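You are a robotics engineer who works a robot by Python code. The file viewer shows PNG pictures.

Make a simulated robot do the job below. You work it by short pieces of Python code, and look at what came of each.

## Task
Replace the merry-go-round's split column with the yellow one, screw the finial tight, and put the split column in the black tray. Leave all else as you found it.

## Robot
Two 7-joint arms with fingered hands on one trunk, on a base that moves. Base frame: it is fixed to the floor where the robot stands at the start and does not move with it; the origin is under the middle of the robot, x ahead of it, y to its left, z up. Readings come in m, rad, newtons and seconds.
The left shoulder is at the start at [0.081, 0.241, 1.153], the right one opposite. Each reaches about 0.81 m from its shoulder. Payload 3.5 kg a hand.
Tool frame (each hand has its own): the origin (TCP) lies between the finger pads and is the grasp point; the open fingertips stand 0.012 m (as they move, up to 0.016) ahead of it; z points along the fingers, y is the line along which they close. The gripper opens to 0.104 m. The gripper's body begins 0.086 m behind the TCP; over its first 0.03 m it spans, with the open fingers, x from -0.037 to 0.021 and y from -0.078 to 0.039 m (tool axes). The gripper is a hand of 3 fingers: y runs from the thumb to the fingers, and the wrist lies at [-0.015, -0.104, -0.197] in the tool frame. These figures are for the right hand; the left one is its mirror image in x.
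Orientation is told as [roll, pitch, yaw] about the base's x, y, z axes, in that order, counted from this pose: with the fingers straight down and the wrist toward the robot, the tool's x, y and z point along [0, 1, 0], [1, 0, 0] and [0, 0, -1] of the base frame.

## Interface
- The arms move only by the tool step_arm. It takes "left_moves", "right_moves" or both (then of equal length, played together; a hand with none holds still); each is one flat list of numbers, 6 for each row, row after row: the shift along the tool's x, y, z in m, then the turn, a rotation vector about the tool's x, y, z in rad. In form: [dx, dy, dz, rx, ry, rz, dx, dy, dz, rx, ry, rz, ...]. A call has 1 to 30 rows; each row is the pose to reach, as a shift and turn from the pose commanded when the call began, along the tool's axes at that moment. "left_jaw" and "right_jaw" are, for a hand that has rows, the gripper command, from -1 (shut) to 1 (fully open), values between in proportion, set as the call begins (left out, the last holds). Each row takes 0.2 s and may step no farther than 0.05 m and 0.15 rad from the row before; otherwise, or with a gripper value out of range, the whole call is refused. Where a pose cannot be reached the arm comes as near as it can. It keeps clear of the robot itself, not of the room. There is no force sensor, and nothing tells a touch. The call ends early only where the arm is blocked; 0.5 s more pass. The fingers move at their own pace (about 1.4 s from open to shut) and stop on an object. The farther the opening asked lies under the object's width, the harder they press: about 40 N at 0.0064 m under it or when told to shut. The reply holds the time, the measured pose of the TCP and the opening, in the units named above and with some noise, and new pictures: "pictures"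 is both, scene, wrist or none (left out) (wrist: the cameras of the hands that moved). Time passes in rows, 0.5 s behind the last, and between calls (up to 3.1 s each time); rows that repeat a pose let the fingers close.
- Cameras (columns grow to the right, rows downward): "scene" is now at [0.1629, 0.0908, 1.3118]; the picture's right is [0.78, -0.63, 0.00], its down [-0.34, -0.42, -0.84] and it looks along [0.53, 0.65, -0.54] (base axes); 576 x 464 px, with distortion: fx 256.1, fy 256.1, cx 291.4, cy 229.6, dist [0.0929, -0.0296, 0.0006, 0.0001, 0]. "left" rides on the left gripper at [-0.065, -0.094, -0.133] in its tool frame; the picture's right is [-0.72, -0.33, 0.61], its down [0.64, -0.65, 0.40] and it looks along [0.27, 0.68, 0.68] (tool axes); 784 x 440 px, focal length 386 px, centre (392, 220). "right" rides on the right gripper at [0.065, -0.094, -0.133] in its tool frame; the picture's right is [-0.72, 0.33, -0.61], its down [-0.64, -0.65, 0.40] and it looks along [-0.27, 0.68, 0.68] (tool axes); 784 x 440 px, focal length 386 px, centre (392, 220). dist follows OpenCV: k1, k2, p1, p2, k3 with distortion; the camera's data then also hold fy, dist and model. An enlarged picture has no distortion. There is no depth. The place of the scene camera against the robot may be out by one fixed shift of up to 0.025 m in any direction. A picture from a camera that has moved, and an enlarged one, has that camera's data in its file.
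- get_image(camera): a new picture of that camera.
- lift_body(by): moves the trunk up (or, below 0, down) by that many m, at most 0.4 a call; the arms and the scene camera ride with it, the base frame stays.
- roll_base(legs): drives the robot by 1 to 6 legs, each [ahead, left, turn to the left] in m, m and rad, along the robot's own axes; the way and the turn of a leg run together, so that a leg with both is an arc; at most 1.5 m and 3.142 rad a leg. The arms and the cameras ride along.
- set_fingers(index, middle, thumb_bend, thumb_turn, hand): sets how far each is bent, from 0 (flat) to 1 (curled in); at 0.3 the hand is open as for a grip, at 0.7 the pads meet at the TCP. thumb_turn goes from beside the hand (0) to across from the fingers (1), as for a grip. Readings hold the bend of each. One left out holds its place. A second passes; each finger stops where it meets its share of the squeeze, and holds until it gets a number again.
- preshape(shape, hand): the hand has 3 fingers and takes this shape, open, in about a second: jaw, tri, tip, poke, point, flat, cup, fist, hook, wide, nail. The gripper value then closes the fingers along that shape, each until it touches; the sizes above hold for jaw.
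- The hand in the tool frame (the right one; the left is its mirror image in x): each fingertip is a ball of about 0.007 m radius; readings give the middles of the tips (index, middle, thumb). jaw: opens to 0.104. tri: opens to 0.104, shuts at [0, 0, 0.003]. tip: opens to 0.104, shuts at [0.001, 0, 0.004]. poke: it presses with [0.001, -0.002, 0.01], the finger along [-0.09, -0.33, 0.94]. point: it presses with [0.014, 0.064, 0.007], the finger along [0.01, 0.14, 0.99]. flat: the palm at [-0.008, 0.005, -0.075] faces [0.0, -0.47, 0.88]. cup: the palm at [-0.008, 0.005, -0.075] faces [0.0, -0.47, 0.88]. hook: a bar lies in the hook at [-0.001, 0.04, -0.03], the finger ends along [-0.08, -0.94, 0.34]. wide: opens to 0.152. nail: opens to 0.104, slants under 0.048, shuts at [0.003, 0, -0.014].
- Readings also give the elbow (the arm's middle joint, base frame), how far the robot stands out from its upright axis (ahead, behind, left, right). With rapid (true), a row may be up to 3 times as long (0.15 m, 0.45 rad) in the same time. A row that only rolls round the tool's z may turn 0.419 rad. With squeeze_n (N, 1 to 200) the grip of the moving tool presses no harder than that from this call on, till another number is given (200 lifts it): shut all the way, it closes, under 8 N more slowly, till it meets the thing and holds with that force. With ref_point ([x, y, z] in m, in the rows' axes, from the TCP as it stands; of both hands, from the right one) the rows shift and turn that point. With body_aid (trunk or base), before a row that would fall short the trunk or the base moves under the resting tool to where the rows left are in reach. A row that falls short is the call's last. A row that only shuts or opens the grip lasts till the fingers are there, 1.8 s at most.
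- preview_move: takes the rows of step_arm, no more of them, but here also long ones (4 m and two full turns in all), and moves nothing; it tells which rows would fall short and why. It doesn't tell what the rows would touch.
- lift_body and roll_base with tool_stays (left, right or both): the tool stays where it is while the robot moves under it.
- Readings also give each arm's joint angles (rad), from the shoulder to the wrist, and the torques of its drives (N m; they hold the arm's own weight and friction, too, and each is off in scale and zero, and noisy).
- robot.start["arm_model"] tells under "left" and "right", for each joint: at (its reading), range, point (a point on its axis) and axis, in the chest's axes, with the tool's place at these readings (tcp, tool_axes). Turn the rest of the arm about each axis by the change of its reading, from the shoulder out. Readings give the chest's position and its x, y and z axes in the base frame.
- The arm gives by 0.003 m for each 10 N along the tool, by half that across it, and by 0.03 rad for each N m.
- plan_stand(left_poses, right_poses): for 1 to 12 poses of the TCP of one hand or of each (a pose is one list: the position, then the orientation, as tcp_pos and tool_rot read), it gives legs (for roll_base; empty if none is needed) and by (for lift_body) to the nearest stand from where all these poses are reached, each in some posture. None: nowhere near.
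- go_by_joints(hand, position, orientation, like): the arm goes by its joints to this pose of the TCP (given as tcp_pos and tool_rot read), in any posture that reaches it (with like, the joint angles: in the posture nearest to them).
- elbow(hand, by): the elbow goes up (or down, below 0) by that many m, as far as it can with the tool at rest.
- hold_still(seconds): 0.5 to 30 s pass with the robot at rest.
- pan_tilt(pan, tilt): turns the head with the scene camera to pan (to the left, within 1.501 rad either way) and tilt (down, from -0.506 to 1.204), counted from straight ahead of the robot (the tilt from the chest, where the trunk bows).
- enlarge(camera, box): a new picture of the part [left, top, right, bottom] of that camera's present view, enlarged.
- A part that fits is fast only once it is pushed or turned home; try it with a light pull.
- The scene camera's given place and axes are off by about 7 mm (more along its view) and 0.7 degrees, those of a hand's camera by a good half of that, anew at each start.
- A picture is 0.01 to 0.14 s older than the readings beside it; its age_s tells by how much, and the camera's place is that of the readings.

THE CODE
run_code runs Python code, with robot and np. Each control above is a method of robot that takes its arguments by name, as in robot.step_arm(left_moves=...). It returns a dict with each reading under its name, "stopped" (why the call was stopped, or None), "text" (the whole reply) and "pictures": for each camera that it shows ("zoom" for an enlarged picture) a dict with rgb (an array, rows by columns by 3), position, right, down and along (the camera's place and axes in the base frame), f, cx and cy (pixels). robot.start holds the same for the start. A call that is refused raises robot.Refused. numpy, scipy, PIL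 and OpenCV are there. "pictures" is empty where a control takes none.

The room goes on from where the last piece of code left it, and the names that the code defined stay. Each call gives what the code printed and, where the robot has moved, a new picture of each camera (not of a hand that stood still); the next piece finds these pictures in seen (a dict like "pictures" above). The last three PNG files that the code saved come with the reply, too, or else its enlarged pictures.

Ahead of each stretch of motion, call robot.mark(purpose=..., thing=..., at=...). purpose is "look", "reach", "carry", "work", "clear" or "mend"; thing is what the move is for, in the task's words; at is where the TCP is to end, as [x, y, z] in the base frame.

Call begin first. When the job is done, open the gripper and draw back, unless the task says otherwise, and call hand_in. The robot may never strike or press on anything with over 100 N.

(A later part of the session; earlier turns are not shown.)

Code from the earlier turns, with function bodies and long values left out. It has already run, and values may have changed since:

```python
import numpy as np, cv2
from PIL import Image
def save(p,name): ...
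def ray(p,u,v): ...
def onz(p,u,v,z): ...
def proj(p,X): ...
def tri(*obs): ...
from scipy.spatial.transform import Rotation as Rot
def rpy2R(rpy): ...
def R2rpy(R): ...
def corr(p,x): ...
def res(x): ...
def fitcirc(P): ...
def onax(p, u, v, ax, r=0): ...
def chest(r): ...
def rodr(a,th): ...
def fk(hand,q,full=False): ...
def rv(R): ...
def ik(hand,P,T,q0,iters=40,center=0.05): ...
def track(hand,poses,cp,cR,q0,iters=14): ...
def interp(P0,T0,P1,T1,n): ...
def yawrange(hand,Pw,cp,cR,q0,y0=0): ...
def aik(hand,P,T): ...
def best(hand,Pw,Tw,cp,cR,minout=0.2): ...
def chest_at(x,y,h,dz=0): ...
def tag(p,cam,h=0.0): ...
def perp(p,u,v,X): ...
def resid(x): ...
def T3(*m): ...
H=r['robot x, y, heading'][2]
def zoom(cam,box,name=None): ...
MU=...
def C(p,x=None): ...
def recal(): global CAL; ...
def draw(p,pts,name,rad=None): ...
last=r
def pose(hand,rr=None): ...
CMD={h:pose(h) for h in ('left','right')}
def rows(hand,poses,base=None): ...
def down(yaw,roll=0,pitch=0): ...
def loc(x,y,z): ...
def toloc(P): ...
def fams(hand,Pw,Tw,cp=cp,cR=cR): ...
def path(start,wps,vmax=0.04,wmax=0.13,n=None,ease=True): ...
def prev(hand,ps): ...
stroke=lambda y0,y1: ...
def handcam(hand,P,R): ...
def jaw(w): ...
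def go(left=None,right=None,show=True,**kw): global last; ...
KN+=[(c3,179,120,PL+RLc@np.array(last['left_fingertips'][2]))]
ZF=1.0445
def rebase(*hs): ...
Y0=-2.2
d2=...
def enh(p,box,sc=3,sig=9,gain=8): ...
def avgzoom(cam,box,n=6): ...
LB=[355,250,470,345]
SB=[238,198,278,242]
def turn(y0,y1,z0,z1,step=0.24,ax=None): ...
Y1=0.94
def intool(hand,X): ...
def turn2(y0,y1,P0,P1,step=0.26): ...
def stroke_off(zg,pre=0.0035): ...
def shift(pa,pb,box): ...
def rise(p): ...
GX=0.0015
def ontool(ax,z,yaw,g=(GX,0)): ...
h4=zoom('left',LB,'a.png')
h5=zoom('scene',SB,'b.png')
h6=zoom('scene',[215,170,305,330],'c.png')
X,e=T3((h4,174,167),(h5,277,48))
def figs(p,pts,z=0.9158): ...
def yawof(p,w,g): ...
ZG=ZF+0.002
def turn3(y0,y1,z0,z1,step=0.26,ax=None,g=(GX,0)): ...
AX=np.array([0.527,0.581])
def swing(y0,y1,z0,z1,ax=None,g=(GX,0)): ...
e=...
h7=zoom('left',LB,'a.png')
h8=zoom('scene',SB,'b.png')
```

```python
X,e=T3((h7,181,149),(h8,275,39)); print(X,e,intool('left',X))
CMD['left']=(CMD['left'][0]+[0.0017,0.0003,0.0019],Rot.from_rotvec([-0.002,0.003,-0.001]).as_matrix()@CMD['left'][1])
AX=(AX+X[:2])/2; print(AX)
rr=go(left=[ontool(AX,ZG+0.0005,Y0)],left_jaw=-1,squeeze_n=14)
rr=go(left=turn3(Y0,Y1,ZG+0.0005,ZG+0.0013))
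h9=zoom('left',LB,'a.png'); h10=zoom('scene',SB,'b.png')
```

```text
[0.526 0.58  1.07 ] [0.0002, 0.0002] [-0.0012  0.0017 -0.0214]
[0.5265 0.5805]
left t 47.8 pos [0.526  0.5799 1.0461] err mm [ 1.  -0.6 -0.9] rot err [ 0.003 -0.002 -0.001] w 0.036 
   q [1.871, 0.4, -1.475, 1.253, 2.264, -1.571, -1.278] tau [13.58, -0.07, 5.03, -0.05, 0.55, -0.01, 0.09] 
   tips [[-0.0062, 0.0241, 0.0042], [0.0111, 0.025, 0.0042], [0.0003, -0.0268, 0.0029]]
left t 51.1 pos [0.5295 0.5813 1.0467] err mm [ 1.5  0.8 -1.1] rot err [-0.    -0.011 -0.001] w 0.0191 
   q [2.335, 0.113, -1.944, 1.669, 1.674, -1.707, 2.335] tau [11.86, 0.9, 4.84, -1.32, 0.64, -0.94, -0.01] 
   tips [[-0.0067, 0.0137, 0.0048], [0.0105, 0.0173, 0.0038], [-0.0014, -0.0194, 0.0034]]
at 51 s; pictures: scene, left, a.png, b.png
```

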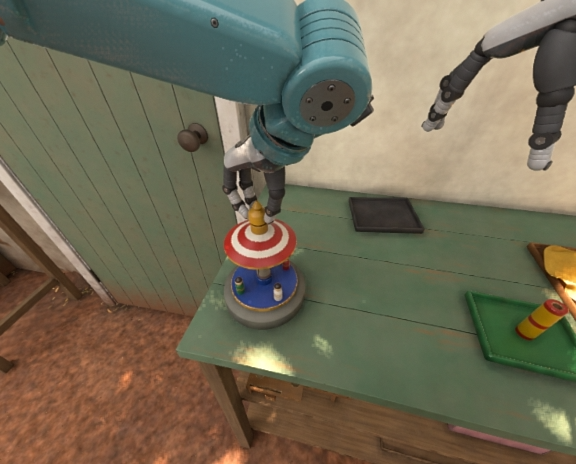

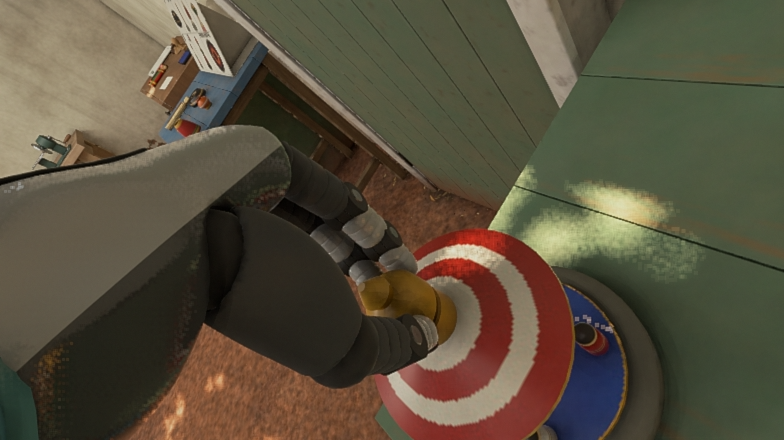

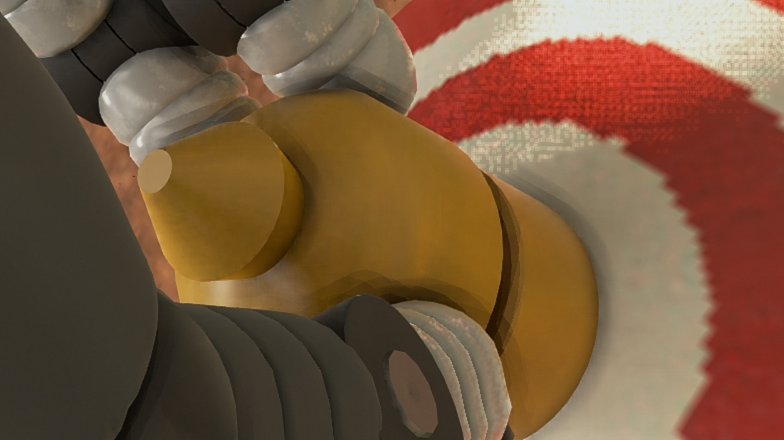

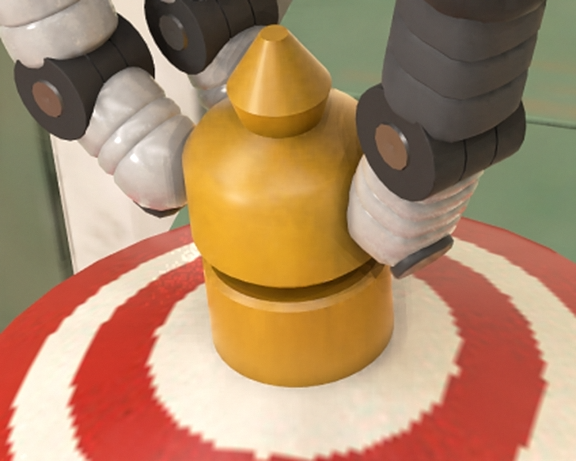

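```python
rr=go(left=[ontool(AX,ZG+0.003,Y1),ontool(AX,ZG+0.006,Y1)],squeeze_n=3)
h11=zoom('left',LB,'a.png'); h12=zoom('scene',SB,'b.png')
```

```text
left t 51.9 pos [0.5304 0.5816 1.0483] err mm [ 2.4  1.1 -4.2] rot err [-0.003 -0.006 -0.002] w 0.0172 
   q [2.337, 0.113, -1.943, 1.663, 1.679, -1.71, 2.325] tau [14.07, 2.45, 5.75, -2.34, -0.05, -1.19, 0.02] 
   tips [[-0.0062, 0.0169, 0.0056], [0.0112, 0.0166, 0.005], [-0.0003, -0.02, 0.0023]]
at 52 s; pictures: scene, a.png, b.png
```

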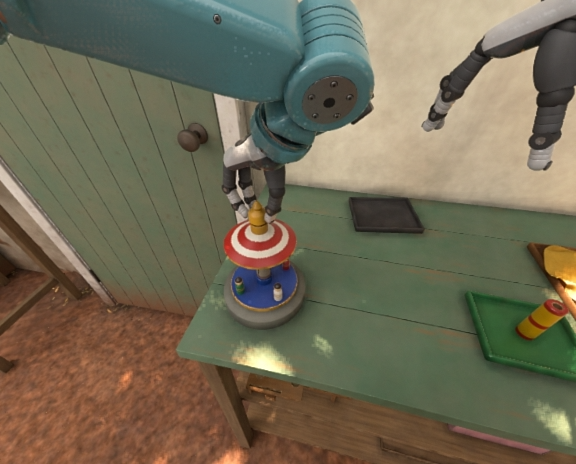

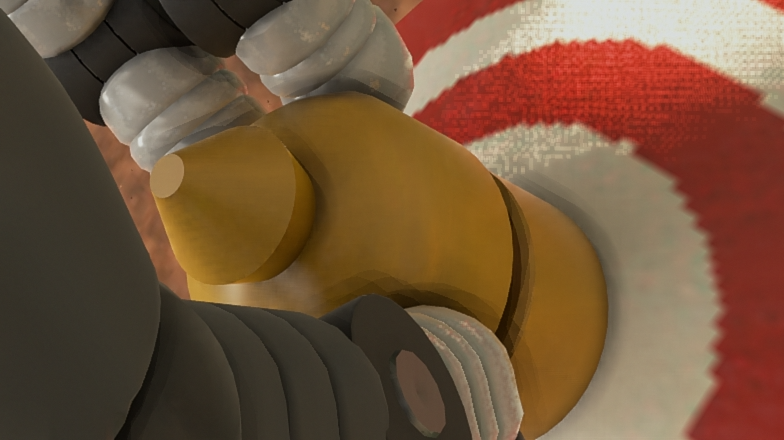

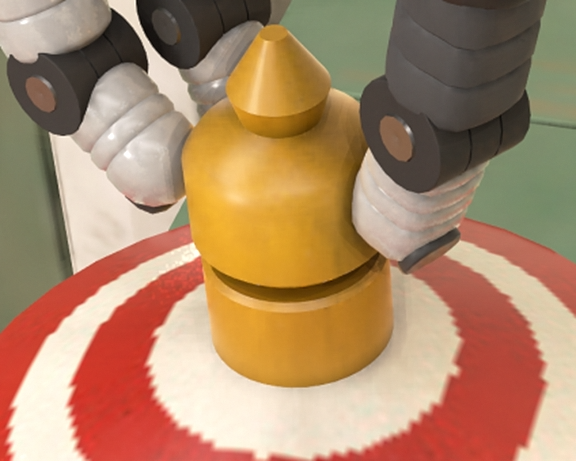

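```python
TOT=5*np.pi
def gap(p):
    "px from finial's lower edge to the hub's chamfer, at the front"
    return None
def stroke_off(ya,zg,pre=0.0018,y0=-2.3,y1=1.2,sq=12):
    global TOT
    go(left=[ontool(AX,zg,ya)]+swing(ya,y0,zg,zg),left_jaw=jaw(0.046),show=False)
    go(left=[CMD['left']],left_jaw=-1,squeeze_n=sq)
    go(left=turn3(y0,y1,zg,zg+pre,step=0.3)); TOT+=y1-y0; print('turns',TOT/2/np.pi)
print(prev('left',[ontool(AX,ZG,y) for y in (0.5,0,-0.5,-1,-1.5,-2,-2.3,-2,-1.5,-1,-0.5,0,0.5,1.0,1.2)]))
stroke_off(Y1,ZF+0.0033)
h13=zoom('left',LB,'a.png'); h14=zoom('scene',SB,'b.png')
```

```text
left hand would fall short: row 7, 8 (row 7: joint 3, 7 at its end (1 is at the shoulder); short by 0.002 m and 1.606 rad; another posture of the arm reaches the last pose; with body_aid the robot looks for a place from which the rows are in reach)
left t 56.3 pos [0.5241 0.5805 1.0469] err mm [-0.9 -0.2 -0.9] rot err [-0.    -0.002 -0.001] w 0.0238 
   q [1.841, 0.356, -1.429, 1.194, 2.238, -1.658, -1.358] tau [14.11, 1.32, 4.89, 0.18, 0.16, 0.09, 0.05] 
   tips [[-0.0056, 0.0156, 0.0047], [0.0114, 0.0159, 0.0039], [0.0, -0.0212, 0.0022]]
left t 59.4 pos [0.5295 0.5821 1.0492] err mm [ 1.5  1.2 -0.4] rot err [ 0.006 -0.001 -0.   ] w 0.0223 
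   q [2.299, 0.044, -1.941, 1.515, 1.77, -1.833, 2.487] tau [12.58, 1.13, 5.23, -1.63, 0.32, -0.83, 0.05] 
   tips [[-0.007, 0.0156, 0.0034], [0.0102, 0.0163, 0.0042], [-0.0009, -0.0196, 0.003]]
turns 3.057042300821634
at 59 s; pictures: scene, left, a.png, b.png
```

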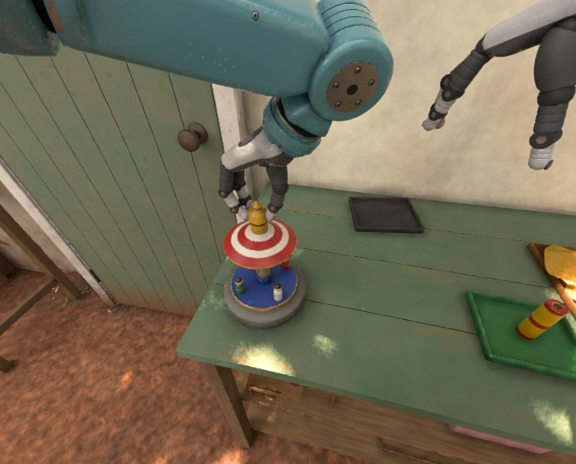

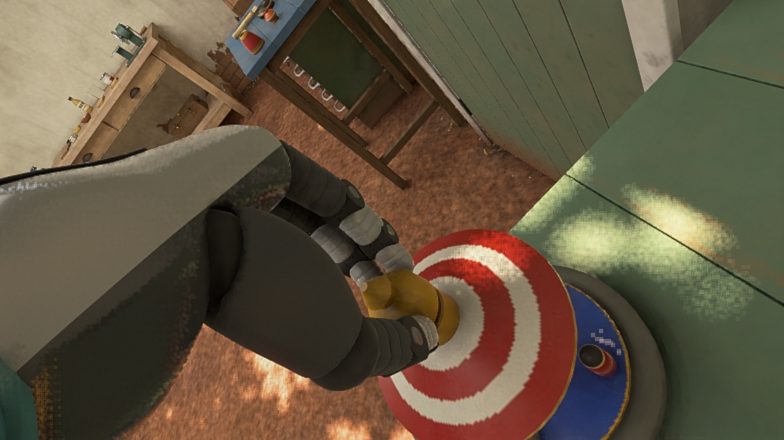

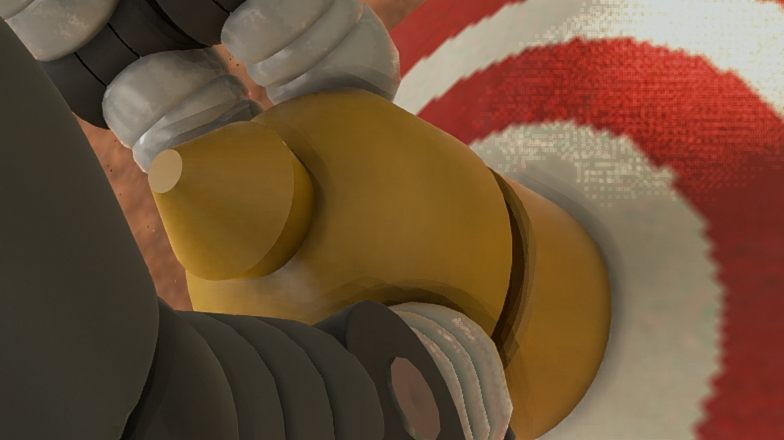

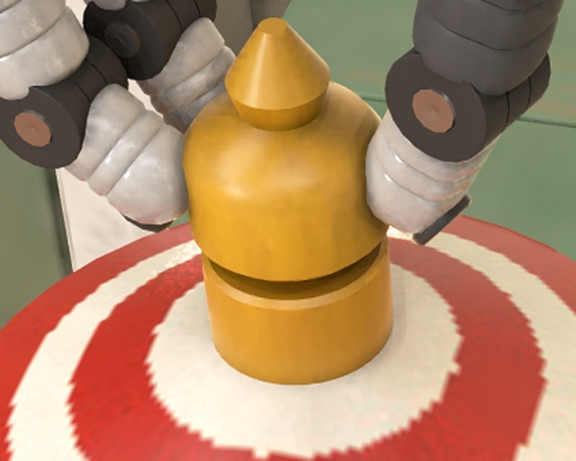

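```python
z=CMD['left'][0][2]
rr=go(left=[ontool(AX,z+0.002,1.2),ontool(AX,z+0.004,1.2)],squeeze_n=3)
h15=zoom('left',LB,'a.png'); h16=zoom('scene',SB,'b.png')
```

```text
left t 60.2 pos [0.5294 0.5819 1.0493] err mm [ 1.4  1.  -4.3] rot err [ 0.005  0.    -0.   ] w 0.0236 
   q [2.302, 0.044, -1.937, 1.513, 1.773, -1.838, 2.485] tau [14.23, 1.62, 5.51, -2.2, -0.09, -0.86, -0.01] 
   tips [[-0.0073, 0.0171, 0.0037], [0.0108, 0.0168, 0.0042], [-0.0003, -0.0214, 0.0024]]
at 60 s; pictures: scene, a.png, b.png
```

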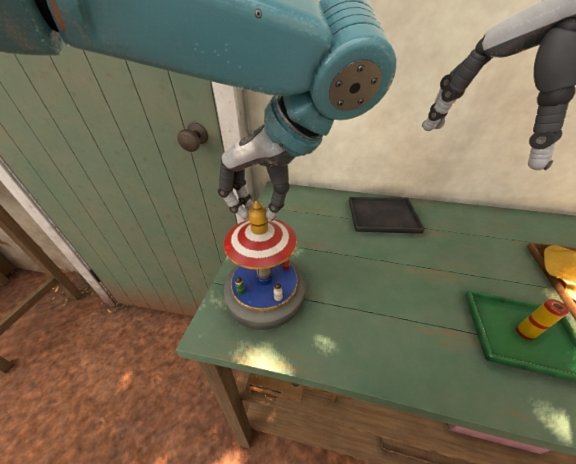

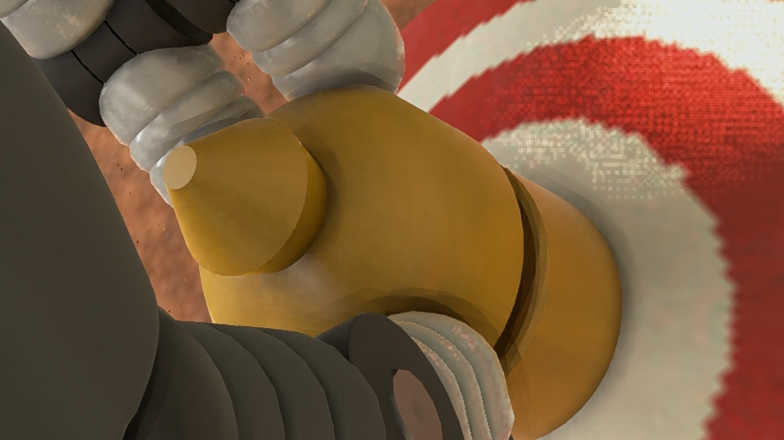

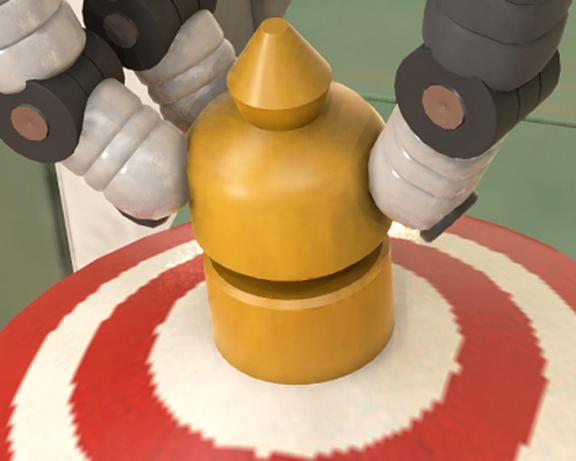

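```python
AX=np.array([0.5268,0.5808])
stroke_off(1.2,ZF+0.004,pre=0.0025,sq=11)
h17=zoom('left',LB,'a.png'); h18=zoom('scene',SB,'b.png')
```

```text
left t 64.6 pos [0.5263 0.5781 1.0485] err mm [ 1.  -2.9  0. ] rot err [-0.003  0.003 -0.001] w 0.0216 
   q [1.871, 0.351, -1.466, 1.182, 2.272, -1.651, -1.368] tau [14.15, 0.68, 5.08, 0.18, 0.26, -0.04, 0.11] 
   tips [[-0.006, 0.0171, 0.0039], [0.0105, 0.0147, 0.0035], [-0.0003, -0.0216, 0.003]]
left t 67.6 pos [0.5279 0.5822 1.0489] err mm [-0.4  1.  -2.1] rot err [ 0.005  0.    -0.   ] w 0.0216 
   q [2.318, 0.038, -1.967, 1.52, 1.792, -1.808, 2.482] tau [12.75, 0.85, 5.23, -2.57, -0.25, -0.24, 0.15] 
   tips [[-0.0056, 0.0171, 0.0037], [0.0105, 0.0147, 0.0035], [-0.0009, -0.0189, 0.0031]]
turns 3.6140846016432673
at 68 s; pictures: scene, a.png, b.png
```

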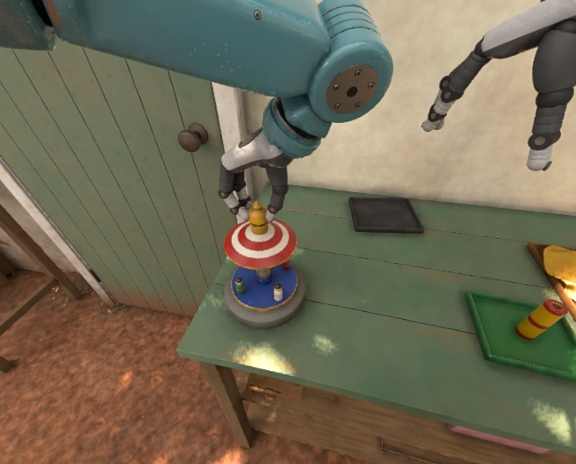

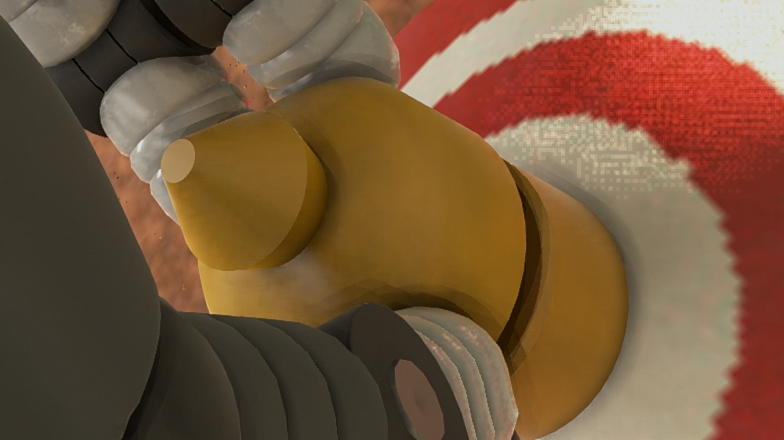

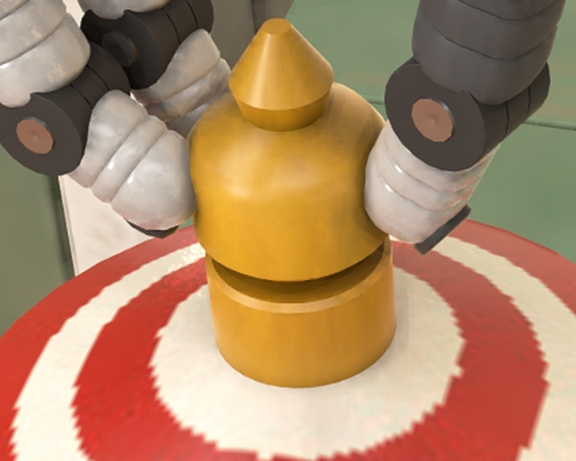

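```python
stroke_off(1.2,ZF+0.0047,pre=0.0027,sq=11)
h19=zoom('left',LB,'a.png'); h20=zoom('scene',SB,'b.png')
```

```text
left t 72.0 pos [0.5241 0.5802 1.0496] err mm [-1.2 -0.8  0.4] rot err [-0.007 -0.    -0.001] w 0.0242 
   q [1.887, 0.358, -1.477, 1.187, 2.29, -1.648, -1.374] tau [14.12, 0.31, 5.13, 0.04, 0.31, 0.03, 0.04] 
   tips [[-0.0059, 0.0169, 0.0041], [0.0105, 0.0182, 0.0028], [-0.0005, -0.0215, 0.003]]
left t 75.1 pos [0.5288 0.582  1.0519] err mm [0.5 0.8 0. ] rot err [ 0.002 -0.001  0.009] w 0.0205 
   q [2.34, 0.024, -1.998, 1.504, 1.824, -1.785, 2.475] tau [11.19, 1.16, 4.16, -2.06, 0.35, -0.62, -0.02] 
   tips [[-0.0062, 0.016, 0.0041], [0.0108, 0.0181, 0.0043], [0.0003, -0.0191, 0.0028]]
turns 4.171126902464901
at 75 s; pictures: scene, a.png, b.png
```

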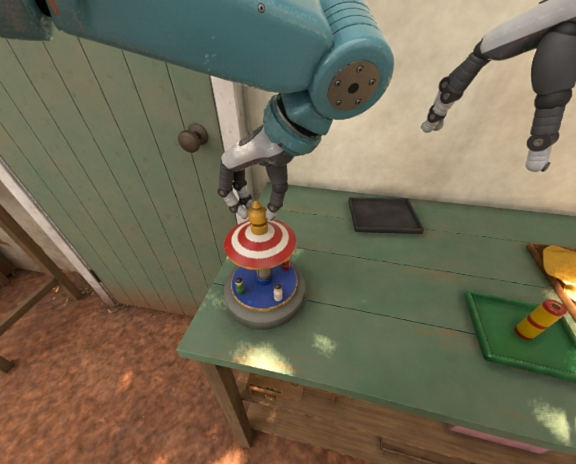

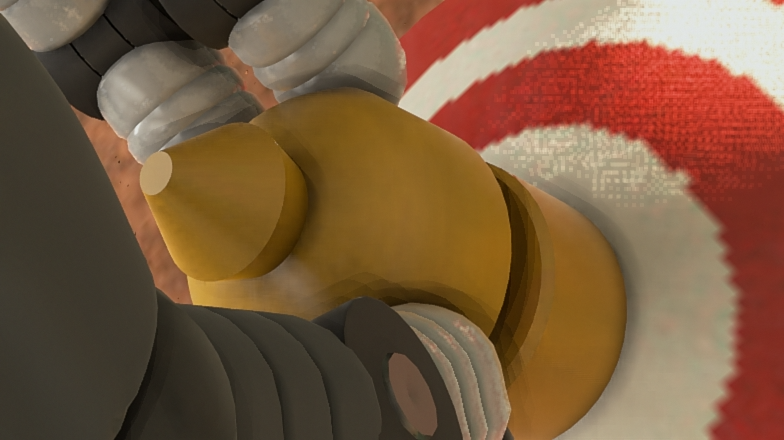

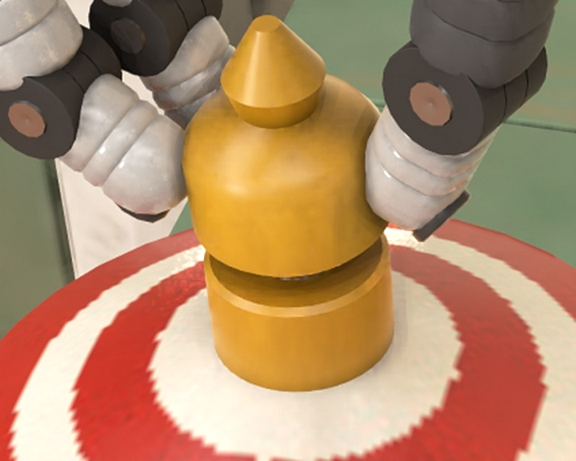

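```python
z=CMD['left'][0][2]
robot.mark(purpose='carry',thing='finial',at=[float(AX[0]),float(AX[1]),z+0.03])
rr=go(left=[ontool(AX,z+0.002,1.2),ontool(AX,z+0.005,1.2)])
if pose('left')[0][2]-CMD['left'][0][2]>-0.002:
    rr=go(left=[ontool(AX,z+0.010,1.2),ontool(AX,z+0.018,1.2),ontool(AX,z+0.028,1.2)])
i1=zoom('left',[355,250,500,370],'a.png'); i2=zoom('scene',[232,178,284,244],'b.png'); i3=zoom('right',[90,0,200,90],'c.png')
```

```text
left t 75.9 pos [0.5282 0.5807 1.0561] err mm [-0.1 -0.5 -0.8] rot err [ 0.002 -0.001 -0.002] w 0.0205 
   q [2.368, 0.023, -2.009, 1.513, 1.843, -1.772, 2.459] tau [11.64, 2.74, 4.1, -1.75, -0.2, -0.52, -0.01] 
   tips [[-0.0062, 0.016, 0.0041], [0.0108, 0.0181, 0.0043], [0.0003, -0.0191, 0.0028]]
left t 76.9 pos [0.5292 0.5813 1.0799] err mm [0.9 0.1 0. ] rot err [ 0.    -0.001 -0.004] w 0.0206 
   q [2.398, 0.028, -1.983, 1.478, 1.857, -1.813, 2.414] tau [12.09, 2.74, 3.48, -2.46, -0.44, -0.56, 0.12] 
   tips [[-0.0062, 0.016, 0.0041], [0.0112, 0.0171, 0.0032], [0.0003, -0.0191, 0.0028]]
at 77 s; pictures: scene, left, a.png, b.png, c.png
```

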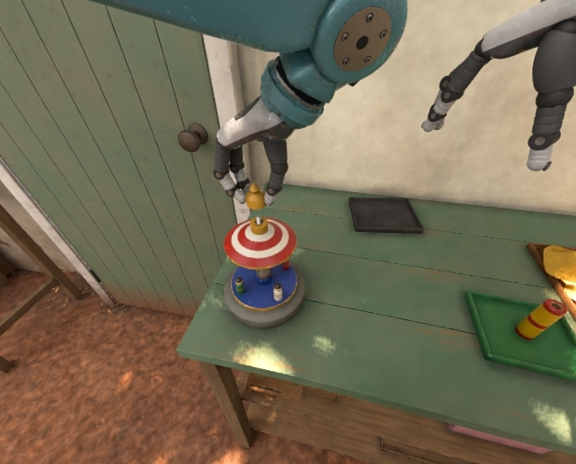

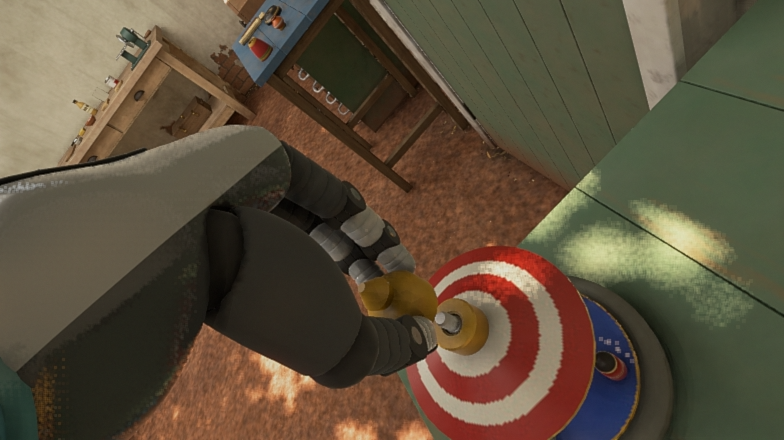

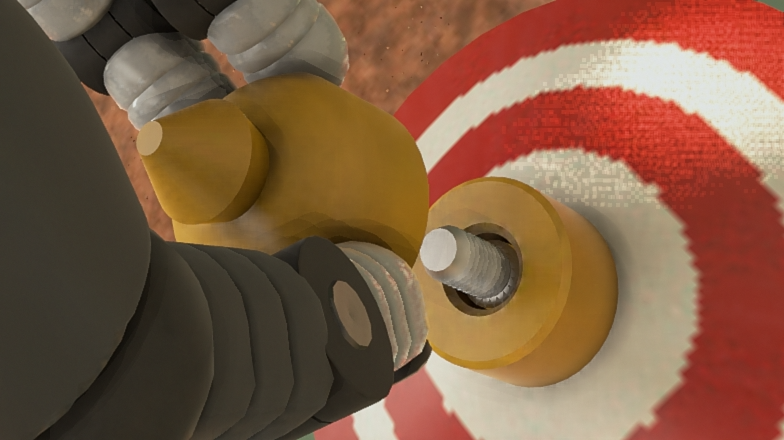

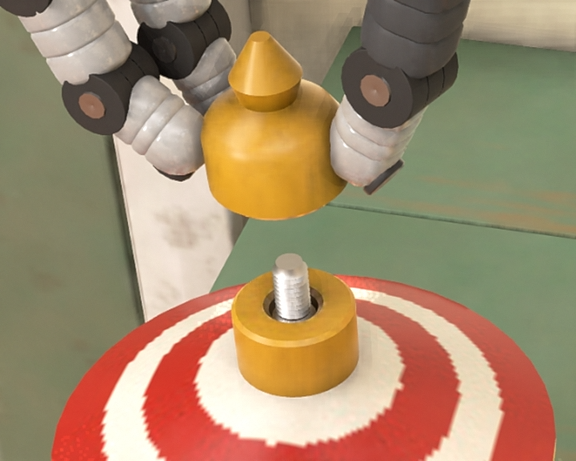

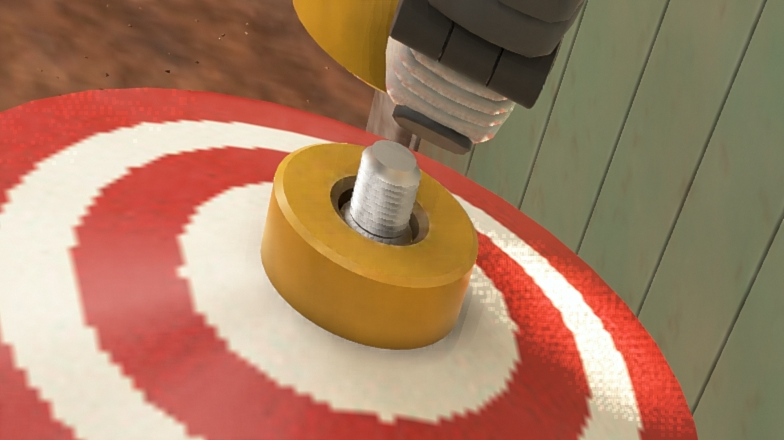

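```python
ROD,e=T3((i1,438,249),(i2,289,260),(i3,391,154)); print('rod top',ROD,e)
print(T3((i1,438,249),(i2,289,260)),T3((i2,289,260),(i3,391,154)),T3((i1,438,249),(i3,391,154)))
print('hub top',T3((i1,482,269),(i2,294,303),(i3,380,208)))
print('rod w',onax(C(i2),273,285,ROD[:2]),onax(C(i2),309,285,ROD[:2]),'hole',onax(C(i2),264,303,ROD[:2]),onax(C(i2),324,303,ROD[:2]),onax(C(i2),268,305,ROD[:2]),'hub',onax(C(i2),232,310,ROD[:2]),onax(C(i2),357,305,ROD[:2]))
X,e=T3((i1,150,138),(i2,259,36)); print('fin tip',X,e,intool('left',X))
for P,yaw in [(loc(0.46,0.27,1.14),-0.3),(loc(0.46,0.27,1.14),-0.7),(loc(0.50,0.27,1.14),-0.9),(loc(0.52,0.27,1.14),-1.2),(loc(0.50,0.25,1.17),-0.8)]:
    q=handcam('left',P,down(yaw)); print(toloc(P),yaw,toloc(q['position']),[proj(q,[*AX,z]).round() for z in (1.10,1.04,0.99,0.89)])
```

```text
rod top [0.5266 0.5796 1.0424] [0.0005, 0.0009, 0.0004]
(array([0.5264, 0.5797, 1.0426]), [0.0007, 0.0007]) (array([0.5269, 0.5805, 1.0418]), [0.0006, 0.0006]) (array([0.5269, 0.5789, 1.0427]), [0.0001, 0.0001])
hub top (array([0.5267, 0.5796, 1.0303]), [0.0007, 0.0007, 0.0004])
rod w (np.float64(1.0365), np.float64(-0.0047)) (np.float64(1.0355), np.float64(0.0032)) hole (np.float64(1.0315), np.float64(-0.0072)) (np.float64(1.0299), np.float64(0.0062)) (np.float64(1.0308), np.float64(-0.0063)) hub (np.float64(1.0303), np.float64(-0.0144)) (np.float64(1.0284), np.float64(0.0136))
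fin tip [0.524  0.5796 1.1011] [0.0006, 0.0006] [ 0.0054 -0.0004 -0.0212]
[0.46 0.27 1.14] -0.3 [0.3505 0.2332 1.2733] [array([628., -10.]), array([646.,  64.]), array([657., 109.]), array([673., 174.])]
[0.46 0.27 1.14] -0.7 [0.3449 0.2788 1.2733] [array([495.,  25.]), array([527.,  80.]), array([548., 117.]), array([580., 171.])]
[0.5  0.27 1.14] -0.9 [0.3889 0.3015 1.2733] [array([493.,  28.]), array([525.,  83.]), array([547., 119.]), array([578., 173.])]
[0.52 0.27 1.14] -1.2 [0.4232 0.3329 1.2733] [array([443.,  52.]), array([479., 100.]), array([502., 132.]), array([539., 181.])]
[0.5  0.25 1.17] -0.8 [0.3863 0.2702 1.3033] [array([533.,  71.]), array([560., 121.]), array([578., 153.]), array([604., 202.])]
at 77 s; pictures: none, as the robot has not moved
```

```python
AX=np.array([0.5267,0.5799]); GR=(-0.002,0); YR=0.5
WL=(loc(0.50,0.26,1.17),down(-0.8))
pL=path(CMD['left'],[(loc(0.492,0.12,1.12),down(0.65)),WL],wmax=0.14)
pR=path(CMD['right'],[(loc(0.485,-0.02,1.12),down(YR)),ontool(AX,1.065,YR,GR)],vmax=0.032)
n=len(pL); pR=[CMD['right']]*(n+1-len(pR))+pR; pL=pL+[pL[-1]]; print(n,len(pR))
for a,b in zip(pL,pR): print(toloc(a[0]),round(R2rpy(a[1])[2]-H,2),toloc(b[0]))
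t=robot.preview_move(left_moves=rows('left',pL),right_moves=rows('right',pR))['text']; print(t)
```

```text
15 16
[0.4943 0.0733 1.0866] 1.12 [ 0.4703 -0.1903  1.1696]
[0.4932 0.088  1.0986] 0.97 [ 0.4703 -0.1903  1.1696]
[0.4924 0.1026 1.1095] 0.83 [ 0.4703 -0.1903  1.1696]
[0.492  0.1171 1.1185] 0.68 [ 0.4703 -0.1903  1.1696]
[0.492  0.1314 1.1257] 0.53 [ 0.4703 -0.1903  1.1696]
[0.4921 0.1457 1.1328] 0.39 [ 0.4703 -0.1903  1.1696]
[0.4924 0.16   1.1396] 0.24 [ 0.4703 -0.1903  1.1696]
[0.4928 0.1743 1.146 ] 0.09 [ 0.4721 -0.1697  1.1667]
[0.4934 0.1885 1.1519] -0.05 [ 0.4753 -0.1331  1.1592]
[0.4942 0.2027 1.1572] -0.2 [ 0.4784 -0.0976  1.1492]
[0.4952 0.2168 1.1618] -0.35 [ 0.4814 -0.0632  1.1373]
[0.4965 0.2308 1.1655] -0.49 [ 0.4842 -0.0297  1.1241]
[0.498  0.2447 1.1682] -0.64 [0.4869 0.0027 1.1089]
[0.4993 0.2552 1.1696] -0.75 [0.4894 0.0339 1.0895]
[0.5  0.26 1.17] -0.8 [0.4912 0.0565 1.073 ]
[0.5  0.26 1.17] -0.8 [0.492  0.0669 1.065 ]
every row is in reach
left fingertips at the last pose, as now bent (base frame): [[0.435, 0.734, 1.165], [0.44, 0.751, 1.165], [0.401, 0.747, 1.166]]
right fingertips at the last pose, as now bent (base frame): [[0.543, 0.634, 1.063], [0.559, 0.628, 1.061], [0.497, 0.527, 1.064]]
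at 77 s; pictures: scene
```

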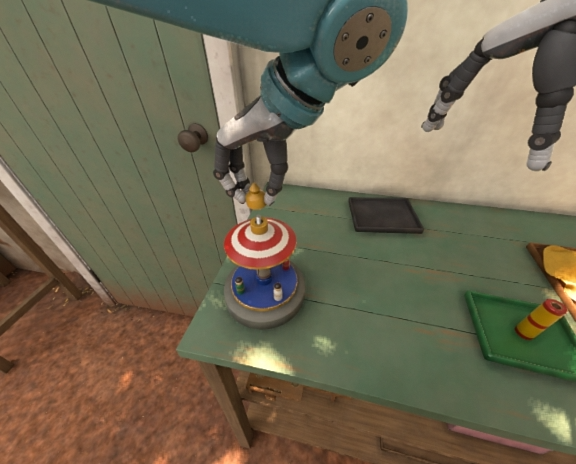

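```python
robot.mark(purpose='reach',thing='roof of the merry-go-round',at=[float(AX[0]),float(AX[1]),1.027])
rr=go(left=pL,right=pR,right_jaw=jaw(0.052))
j1=zoom('left',[480,40,680,260],'a.png'); j2=zoom('scene',[225,170,305,260],'b.png'); j3=zoom('right',[280,230,440,400],'c.png')
```

```text
left t 80.6 pos [0.4216 0.7432 1.1704] err mm [ 0.6 -0.6  0.4] rot err [-0.005 -0.001 -0.002] w 0.0206 
   q [2.374, 1.042, -1.691, 1.681, 2.016, -1.307, -0.103] tau [9.34, -4.48, 5.45, -1.12, -0.02, 0.59, 0.12] 
   tips [[-0.0062, 0.016, 0.0041], [0.0112, 0.0171, 0.0032], [0.0003, -0.0191, 0.0028]]
right t 80.6 pos [0.5237 0.5814 1.0661] err mm [-1.2  0.6  1.1] rot err [-0.001  0.002  0.004] w 0.0511 
   q [1.892, 0.187, -1.367, 1.716, -1.946, 1.445, -2.107] tau [11.96, 1.09, 7.03, -1.24, -0.6, -0.24, 0.12] 
   tips [[0.0054, 0.0328, 0.0047], [-0.0111, 0.033, 0.004], [-0.001, -0.0337, 0.0031]]
at 81 s; pictures: scene, right, left, a.png, b.png, c.png
```

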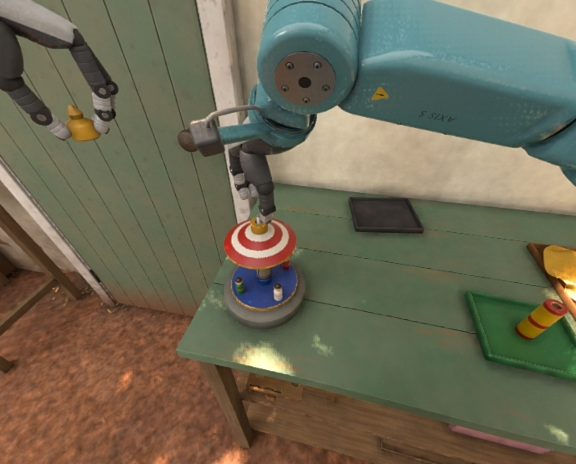

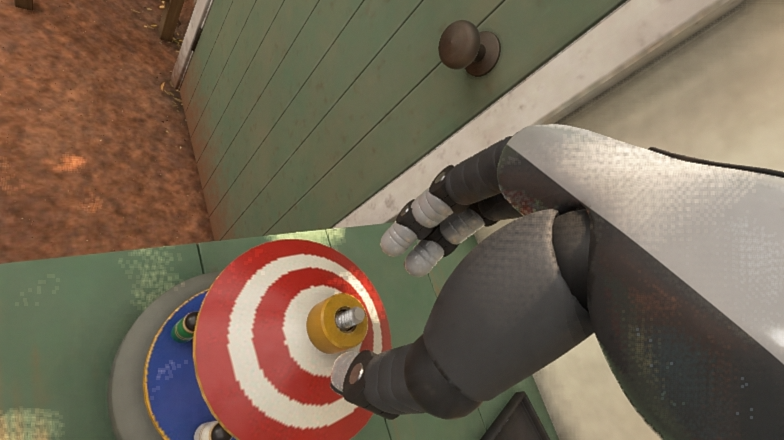

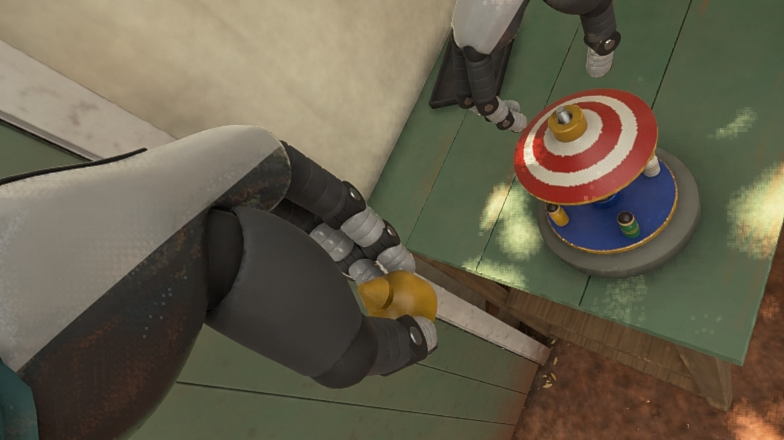

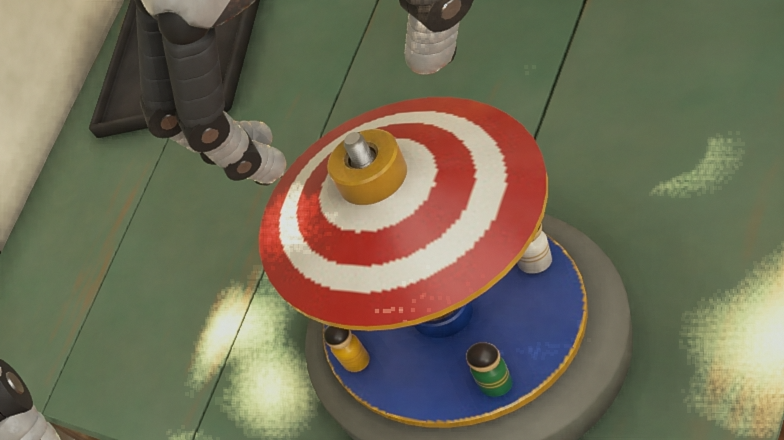

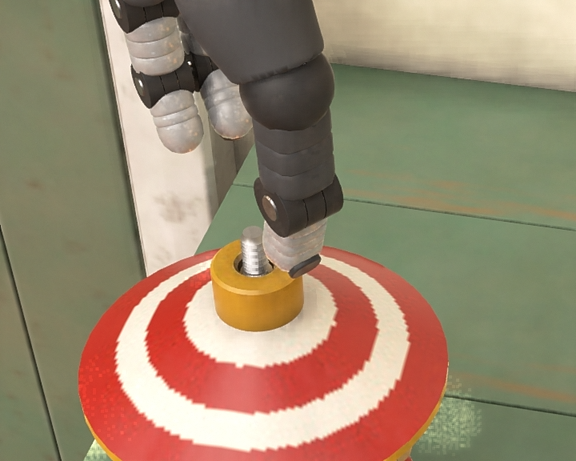

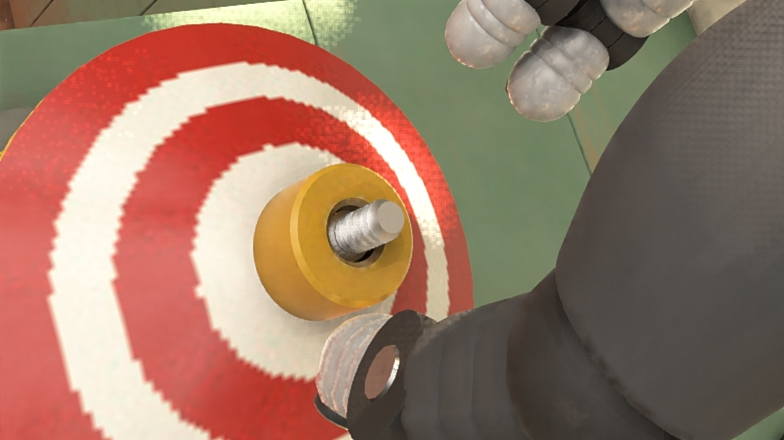

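```python
PR,RRc=pose('right'); tp=[PR+RRc@np.array(t) for t in last['right_fingertips']]
KN+=[(j2,180,130,tp[0]),(j2,231,116,tp[1]),(j3,478,35,tp[0]),(j3,542,88,tp[1]),(j1,429,52,tp[2]),(j1,267,165,tp[0])]
MU.append([(i1,438,249),(i2,289,260),(i3,391,154),(j1,353,139),(j2,253,233),(j3,391,217)])
recal()
ROD,e=T3(*MU[-1]); print(ROD,e,T3(*MU[-1][3:]))
print([np.linalg.norm(perp(C(p),u,v,X)).round(4) for p,u,v,X in KN])
print('yellow',T3(*MU[0]))
```

```text
cal [[-0.0026  0.001  -0.0032]
 [-0.005   0.0053 -0.005 ]
 [ 0.0017 -0.0007 -0.    ]
 [-0.0033 -0.0005 -0.0001]
 [-0.0007 -0.0023  0.0034]
 [-0.0012 -0.0027 -0.0028]
 [-0.0008  0.0012 -0.0049]
 [-0.001  -0.0032  0.001 ]
 [-0.0171  0.0028  0.    ]] 0.42922858465431624
[0.5266 0.5801 1.042 ] [0.0011, 0.0006, 0.0003, 0.0006, 0.0004, 0.0004] (array([0.5269, 0.5805, 1.0417]), [0.0003, 0.0004, 0.0001])
[np.float64(0.0011), np.float64(0.0013), np.float64(0.0008), np.float64(0.0007), np.float64(0.0008), np.float64(0.0007), np.float64(0.0007), np.float64(0.0007), np.float64(0.0007), np.float64(0.0011), np.float64(0.001), np.float64(0.0005), np.float64(0.0007), np.float64(0.0003), np.float64(0.001), np.float64(0.0014), np.float64(0.0011), np.float64(0.0019)]
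yellow (array([0.7244, 0.1604, 0.9281]), [0.0004, 0.0009, 0.0003, 0.0004, 0.0004])
at 81 s; pictures: none, as the robot has not moved
```

```python
AX=np.array([0.5268,0.5803]); ZH=1.0275
rr=go(right=[ontool(AX,z,YR,GR) for z in (1.052,1.036,1.029,ZH)])
if np.linalg.norm(pose('right')[0]-CMD['right'][0])<0.0022:
    rr=go(right=[CMD['right']],right_jaw=-1,squeeze_n=12)
k1=zoom('left',[500,60,640,200],'a.png'); k2=zoom('scene',[230,190,295,260],'b.png'); k3=zoom('right',[310,230,440,360],'c.png')
```

```text
right t 81.6 pos [0.5237 0.5815 1.0285] err mm [-1.3  0.3  1. ] rot err [-0.     0.001  0.004] w 0.0511 
   q [1.829, 0.199, -1.421, 1.758, -2.019, 1.4, -2.066] tau [12.43, 0.23, 7.02, -0.93, -0.57, -0.23, 0.01] 
   tips [[0.0054, 0.0328, 0.0047], [-0.0111, 0.033, 0.004], [-0.001, -0.0337, 0.0031]]
right t 83.7 pos [0.5238 0.5818 1.0282] err mm [-1.2  0.6  0.7] rot err [-0.001  0.002  0.007] w 0.0221 
   q [1.829, 0.199, -1.421, 1.758, -2.021, 1.4, -2.065] tau [12.28, 0.76, 6.75, -0.45, -0.08, 0.1, 0.03] 
   tips [[0.0064, 0.0167, 0.0041], [-0.0115, 0.0167, 0.0047], [0.0005, -0.0191, 0.0013]]
at 84 s; pictures: scene, right, a.png, b.png, c.png
```

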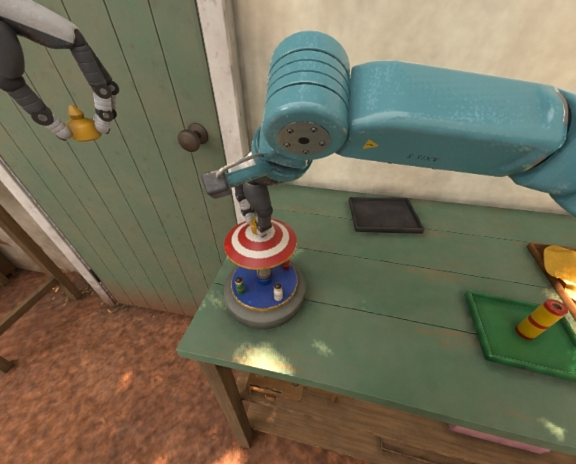

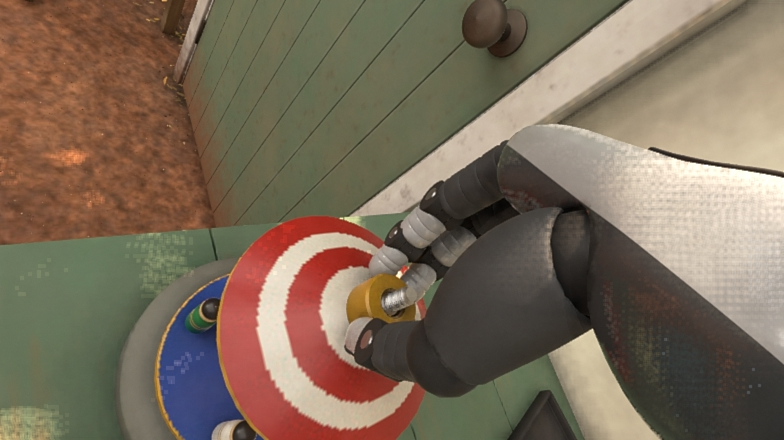

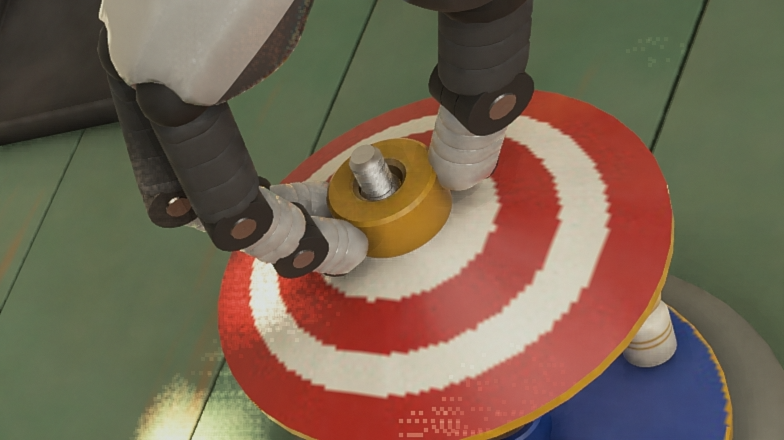

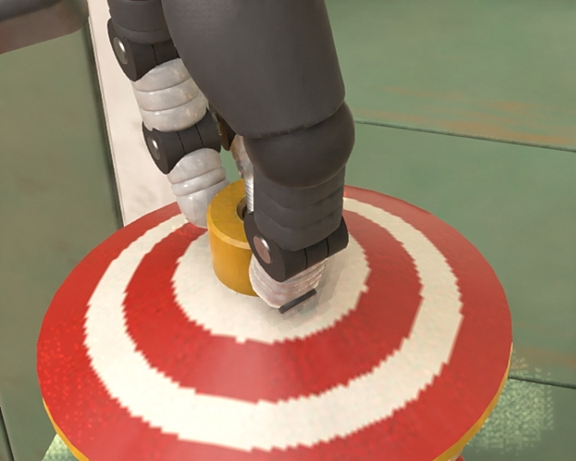

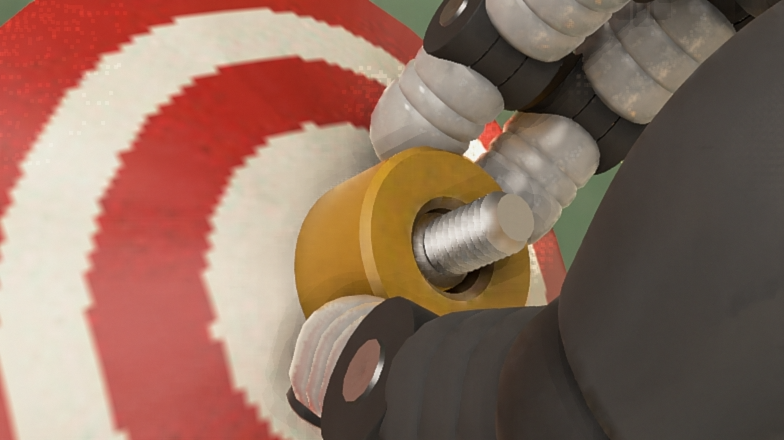

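```python
RP=loc(0.50,-0.16,0.0)[:2]; print(RP)
robot.mark(purpose='carry',thing='roof of the merry-go-round',at=[float(RP[0]),float(RP[1]),0.882])
rr=go(right=[ontool(AX,ZH+d,YR,GR) for d in (0.003,0.010,0.020,0.032,0.045,0.058,0.068,0.074)])
k4=zoom('left',[470,20,680,260],'a.png'); k5=zoom('scene',[205,140,315,330],'b.png'); k6=zoom('right',[190,190,440,440],'c.png')
```

```text
[0.6612 0.3993]
right t 85.8 pos [0.5229 0.5809 1.1025] err mm [-2.1 -0.3  1. ] rot err [-0.002  0.002  0.007] w 0.0214 
   q [1.957, 0.169, -1.323, 1.665, -1.878, 1.482, -2.142] tau [12.81, 0.42, 6.94, -1.74, -0.59, -0.27, 0.05] 
   tips [[0.0059, 0.0145, 0.0046], [-0.0111, 0.0155, 0.0035], [-0.0002, -0.0196, 0.0029]]
at 86 s; pictures: scene, right, a.png, b.png, c.png
```

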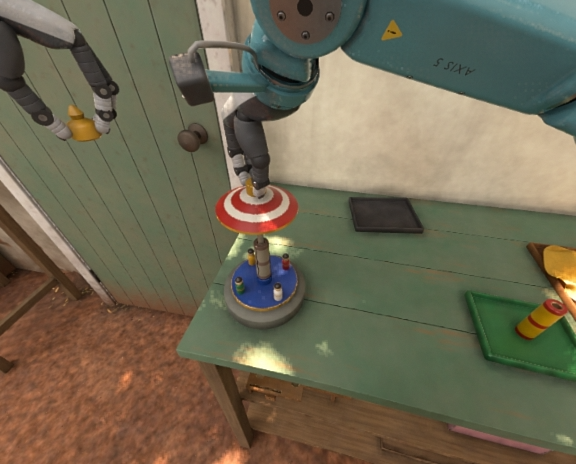

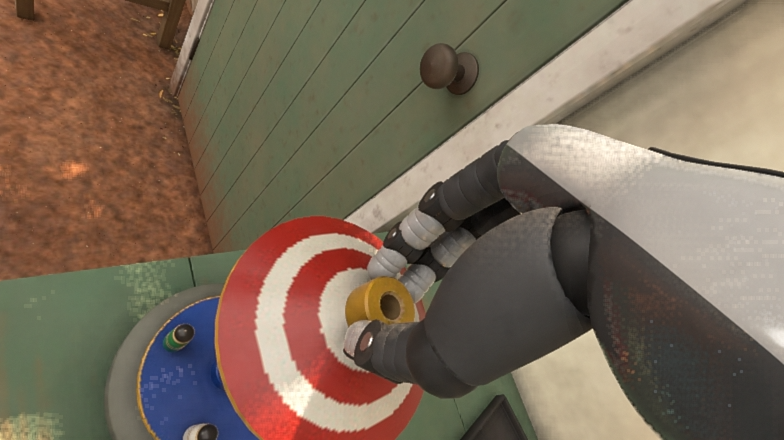

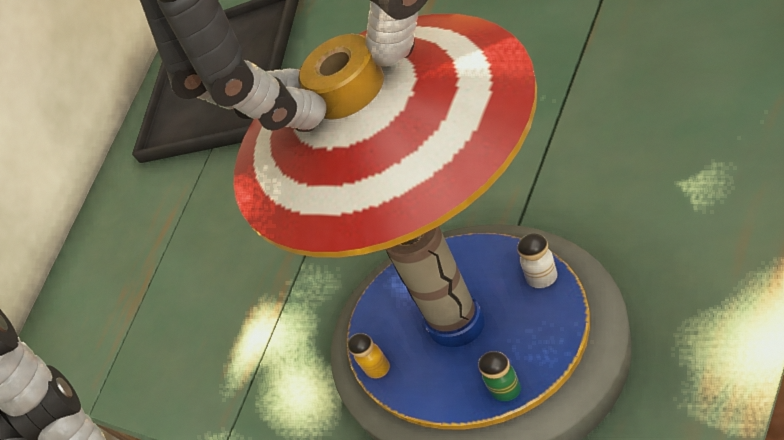

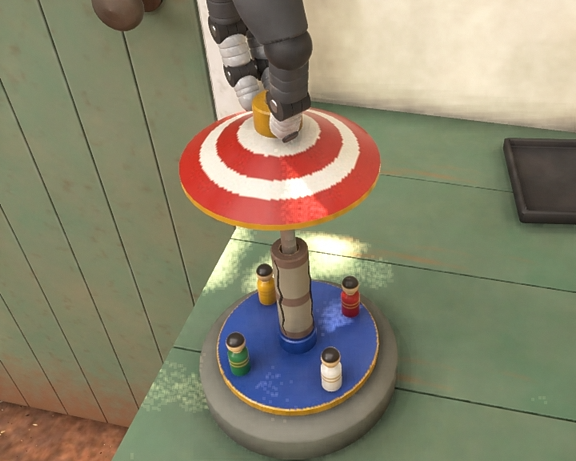

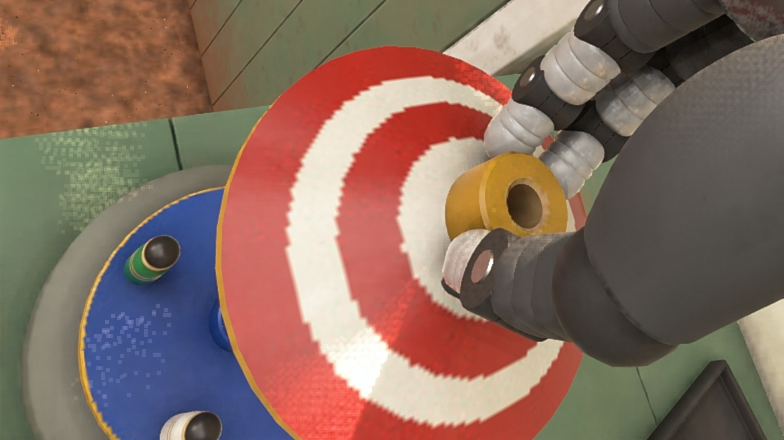

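```python
k7=zoom('scene',[243,222,283,290],'a.png')
print(onax(C(k5),289,249,AX), onax(C(k5),291,262,AX,0.013))
print('hub top',T3((k4,335,63),(k6,526,208)), intool('right',T3((k4,335,63),(k6,526,208))[0]))
im=k7['rgb'].copy(); q=C(k7)
for z in (0.98,0.985,0.99):
    pts=np.array([proj(q,[AX[0]+0.013*np.cos(a),AX[1]+0.013*np.sin(a),z]) for a in np.linspace(0,6.28,40)])
    for u,v in pts: cv2.circle(im,(int(round(u)),int(round(v))),0,{0.98:(255,0,0),0.985:(0,255,0),0.99:(0,0,255)}[z],-1)
Image.fromarray(cv2.resize(im[50:250,180:400],None,fx=4,fy=4,interpolation=cv2.INTER_NEAREST)).save('b.png')
```

```text
(np.float64(0.9833), np.float64(-0.0006)) (np.float64(0.9835), np.float64(-0.0002))
hub top (array([0.5253, 0.5774, 1.1037]), [0.0011, 0.0011]) [-0.0037 -0.0021 -0.0012]
at 86 s; pictures: a.png, b.png
```

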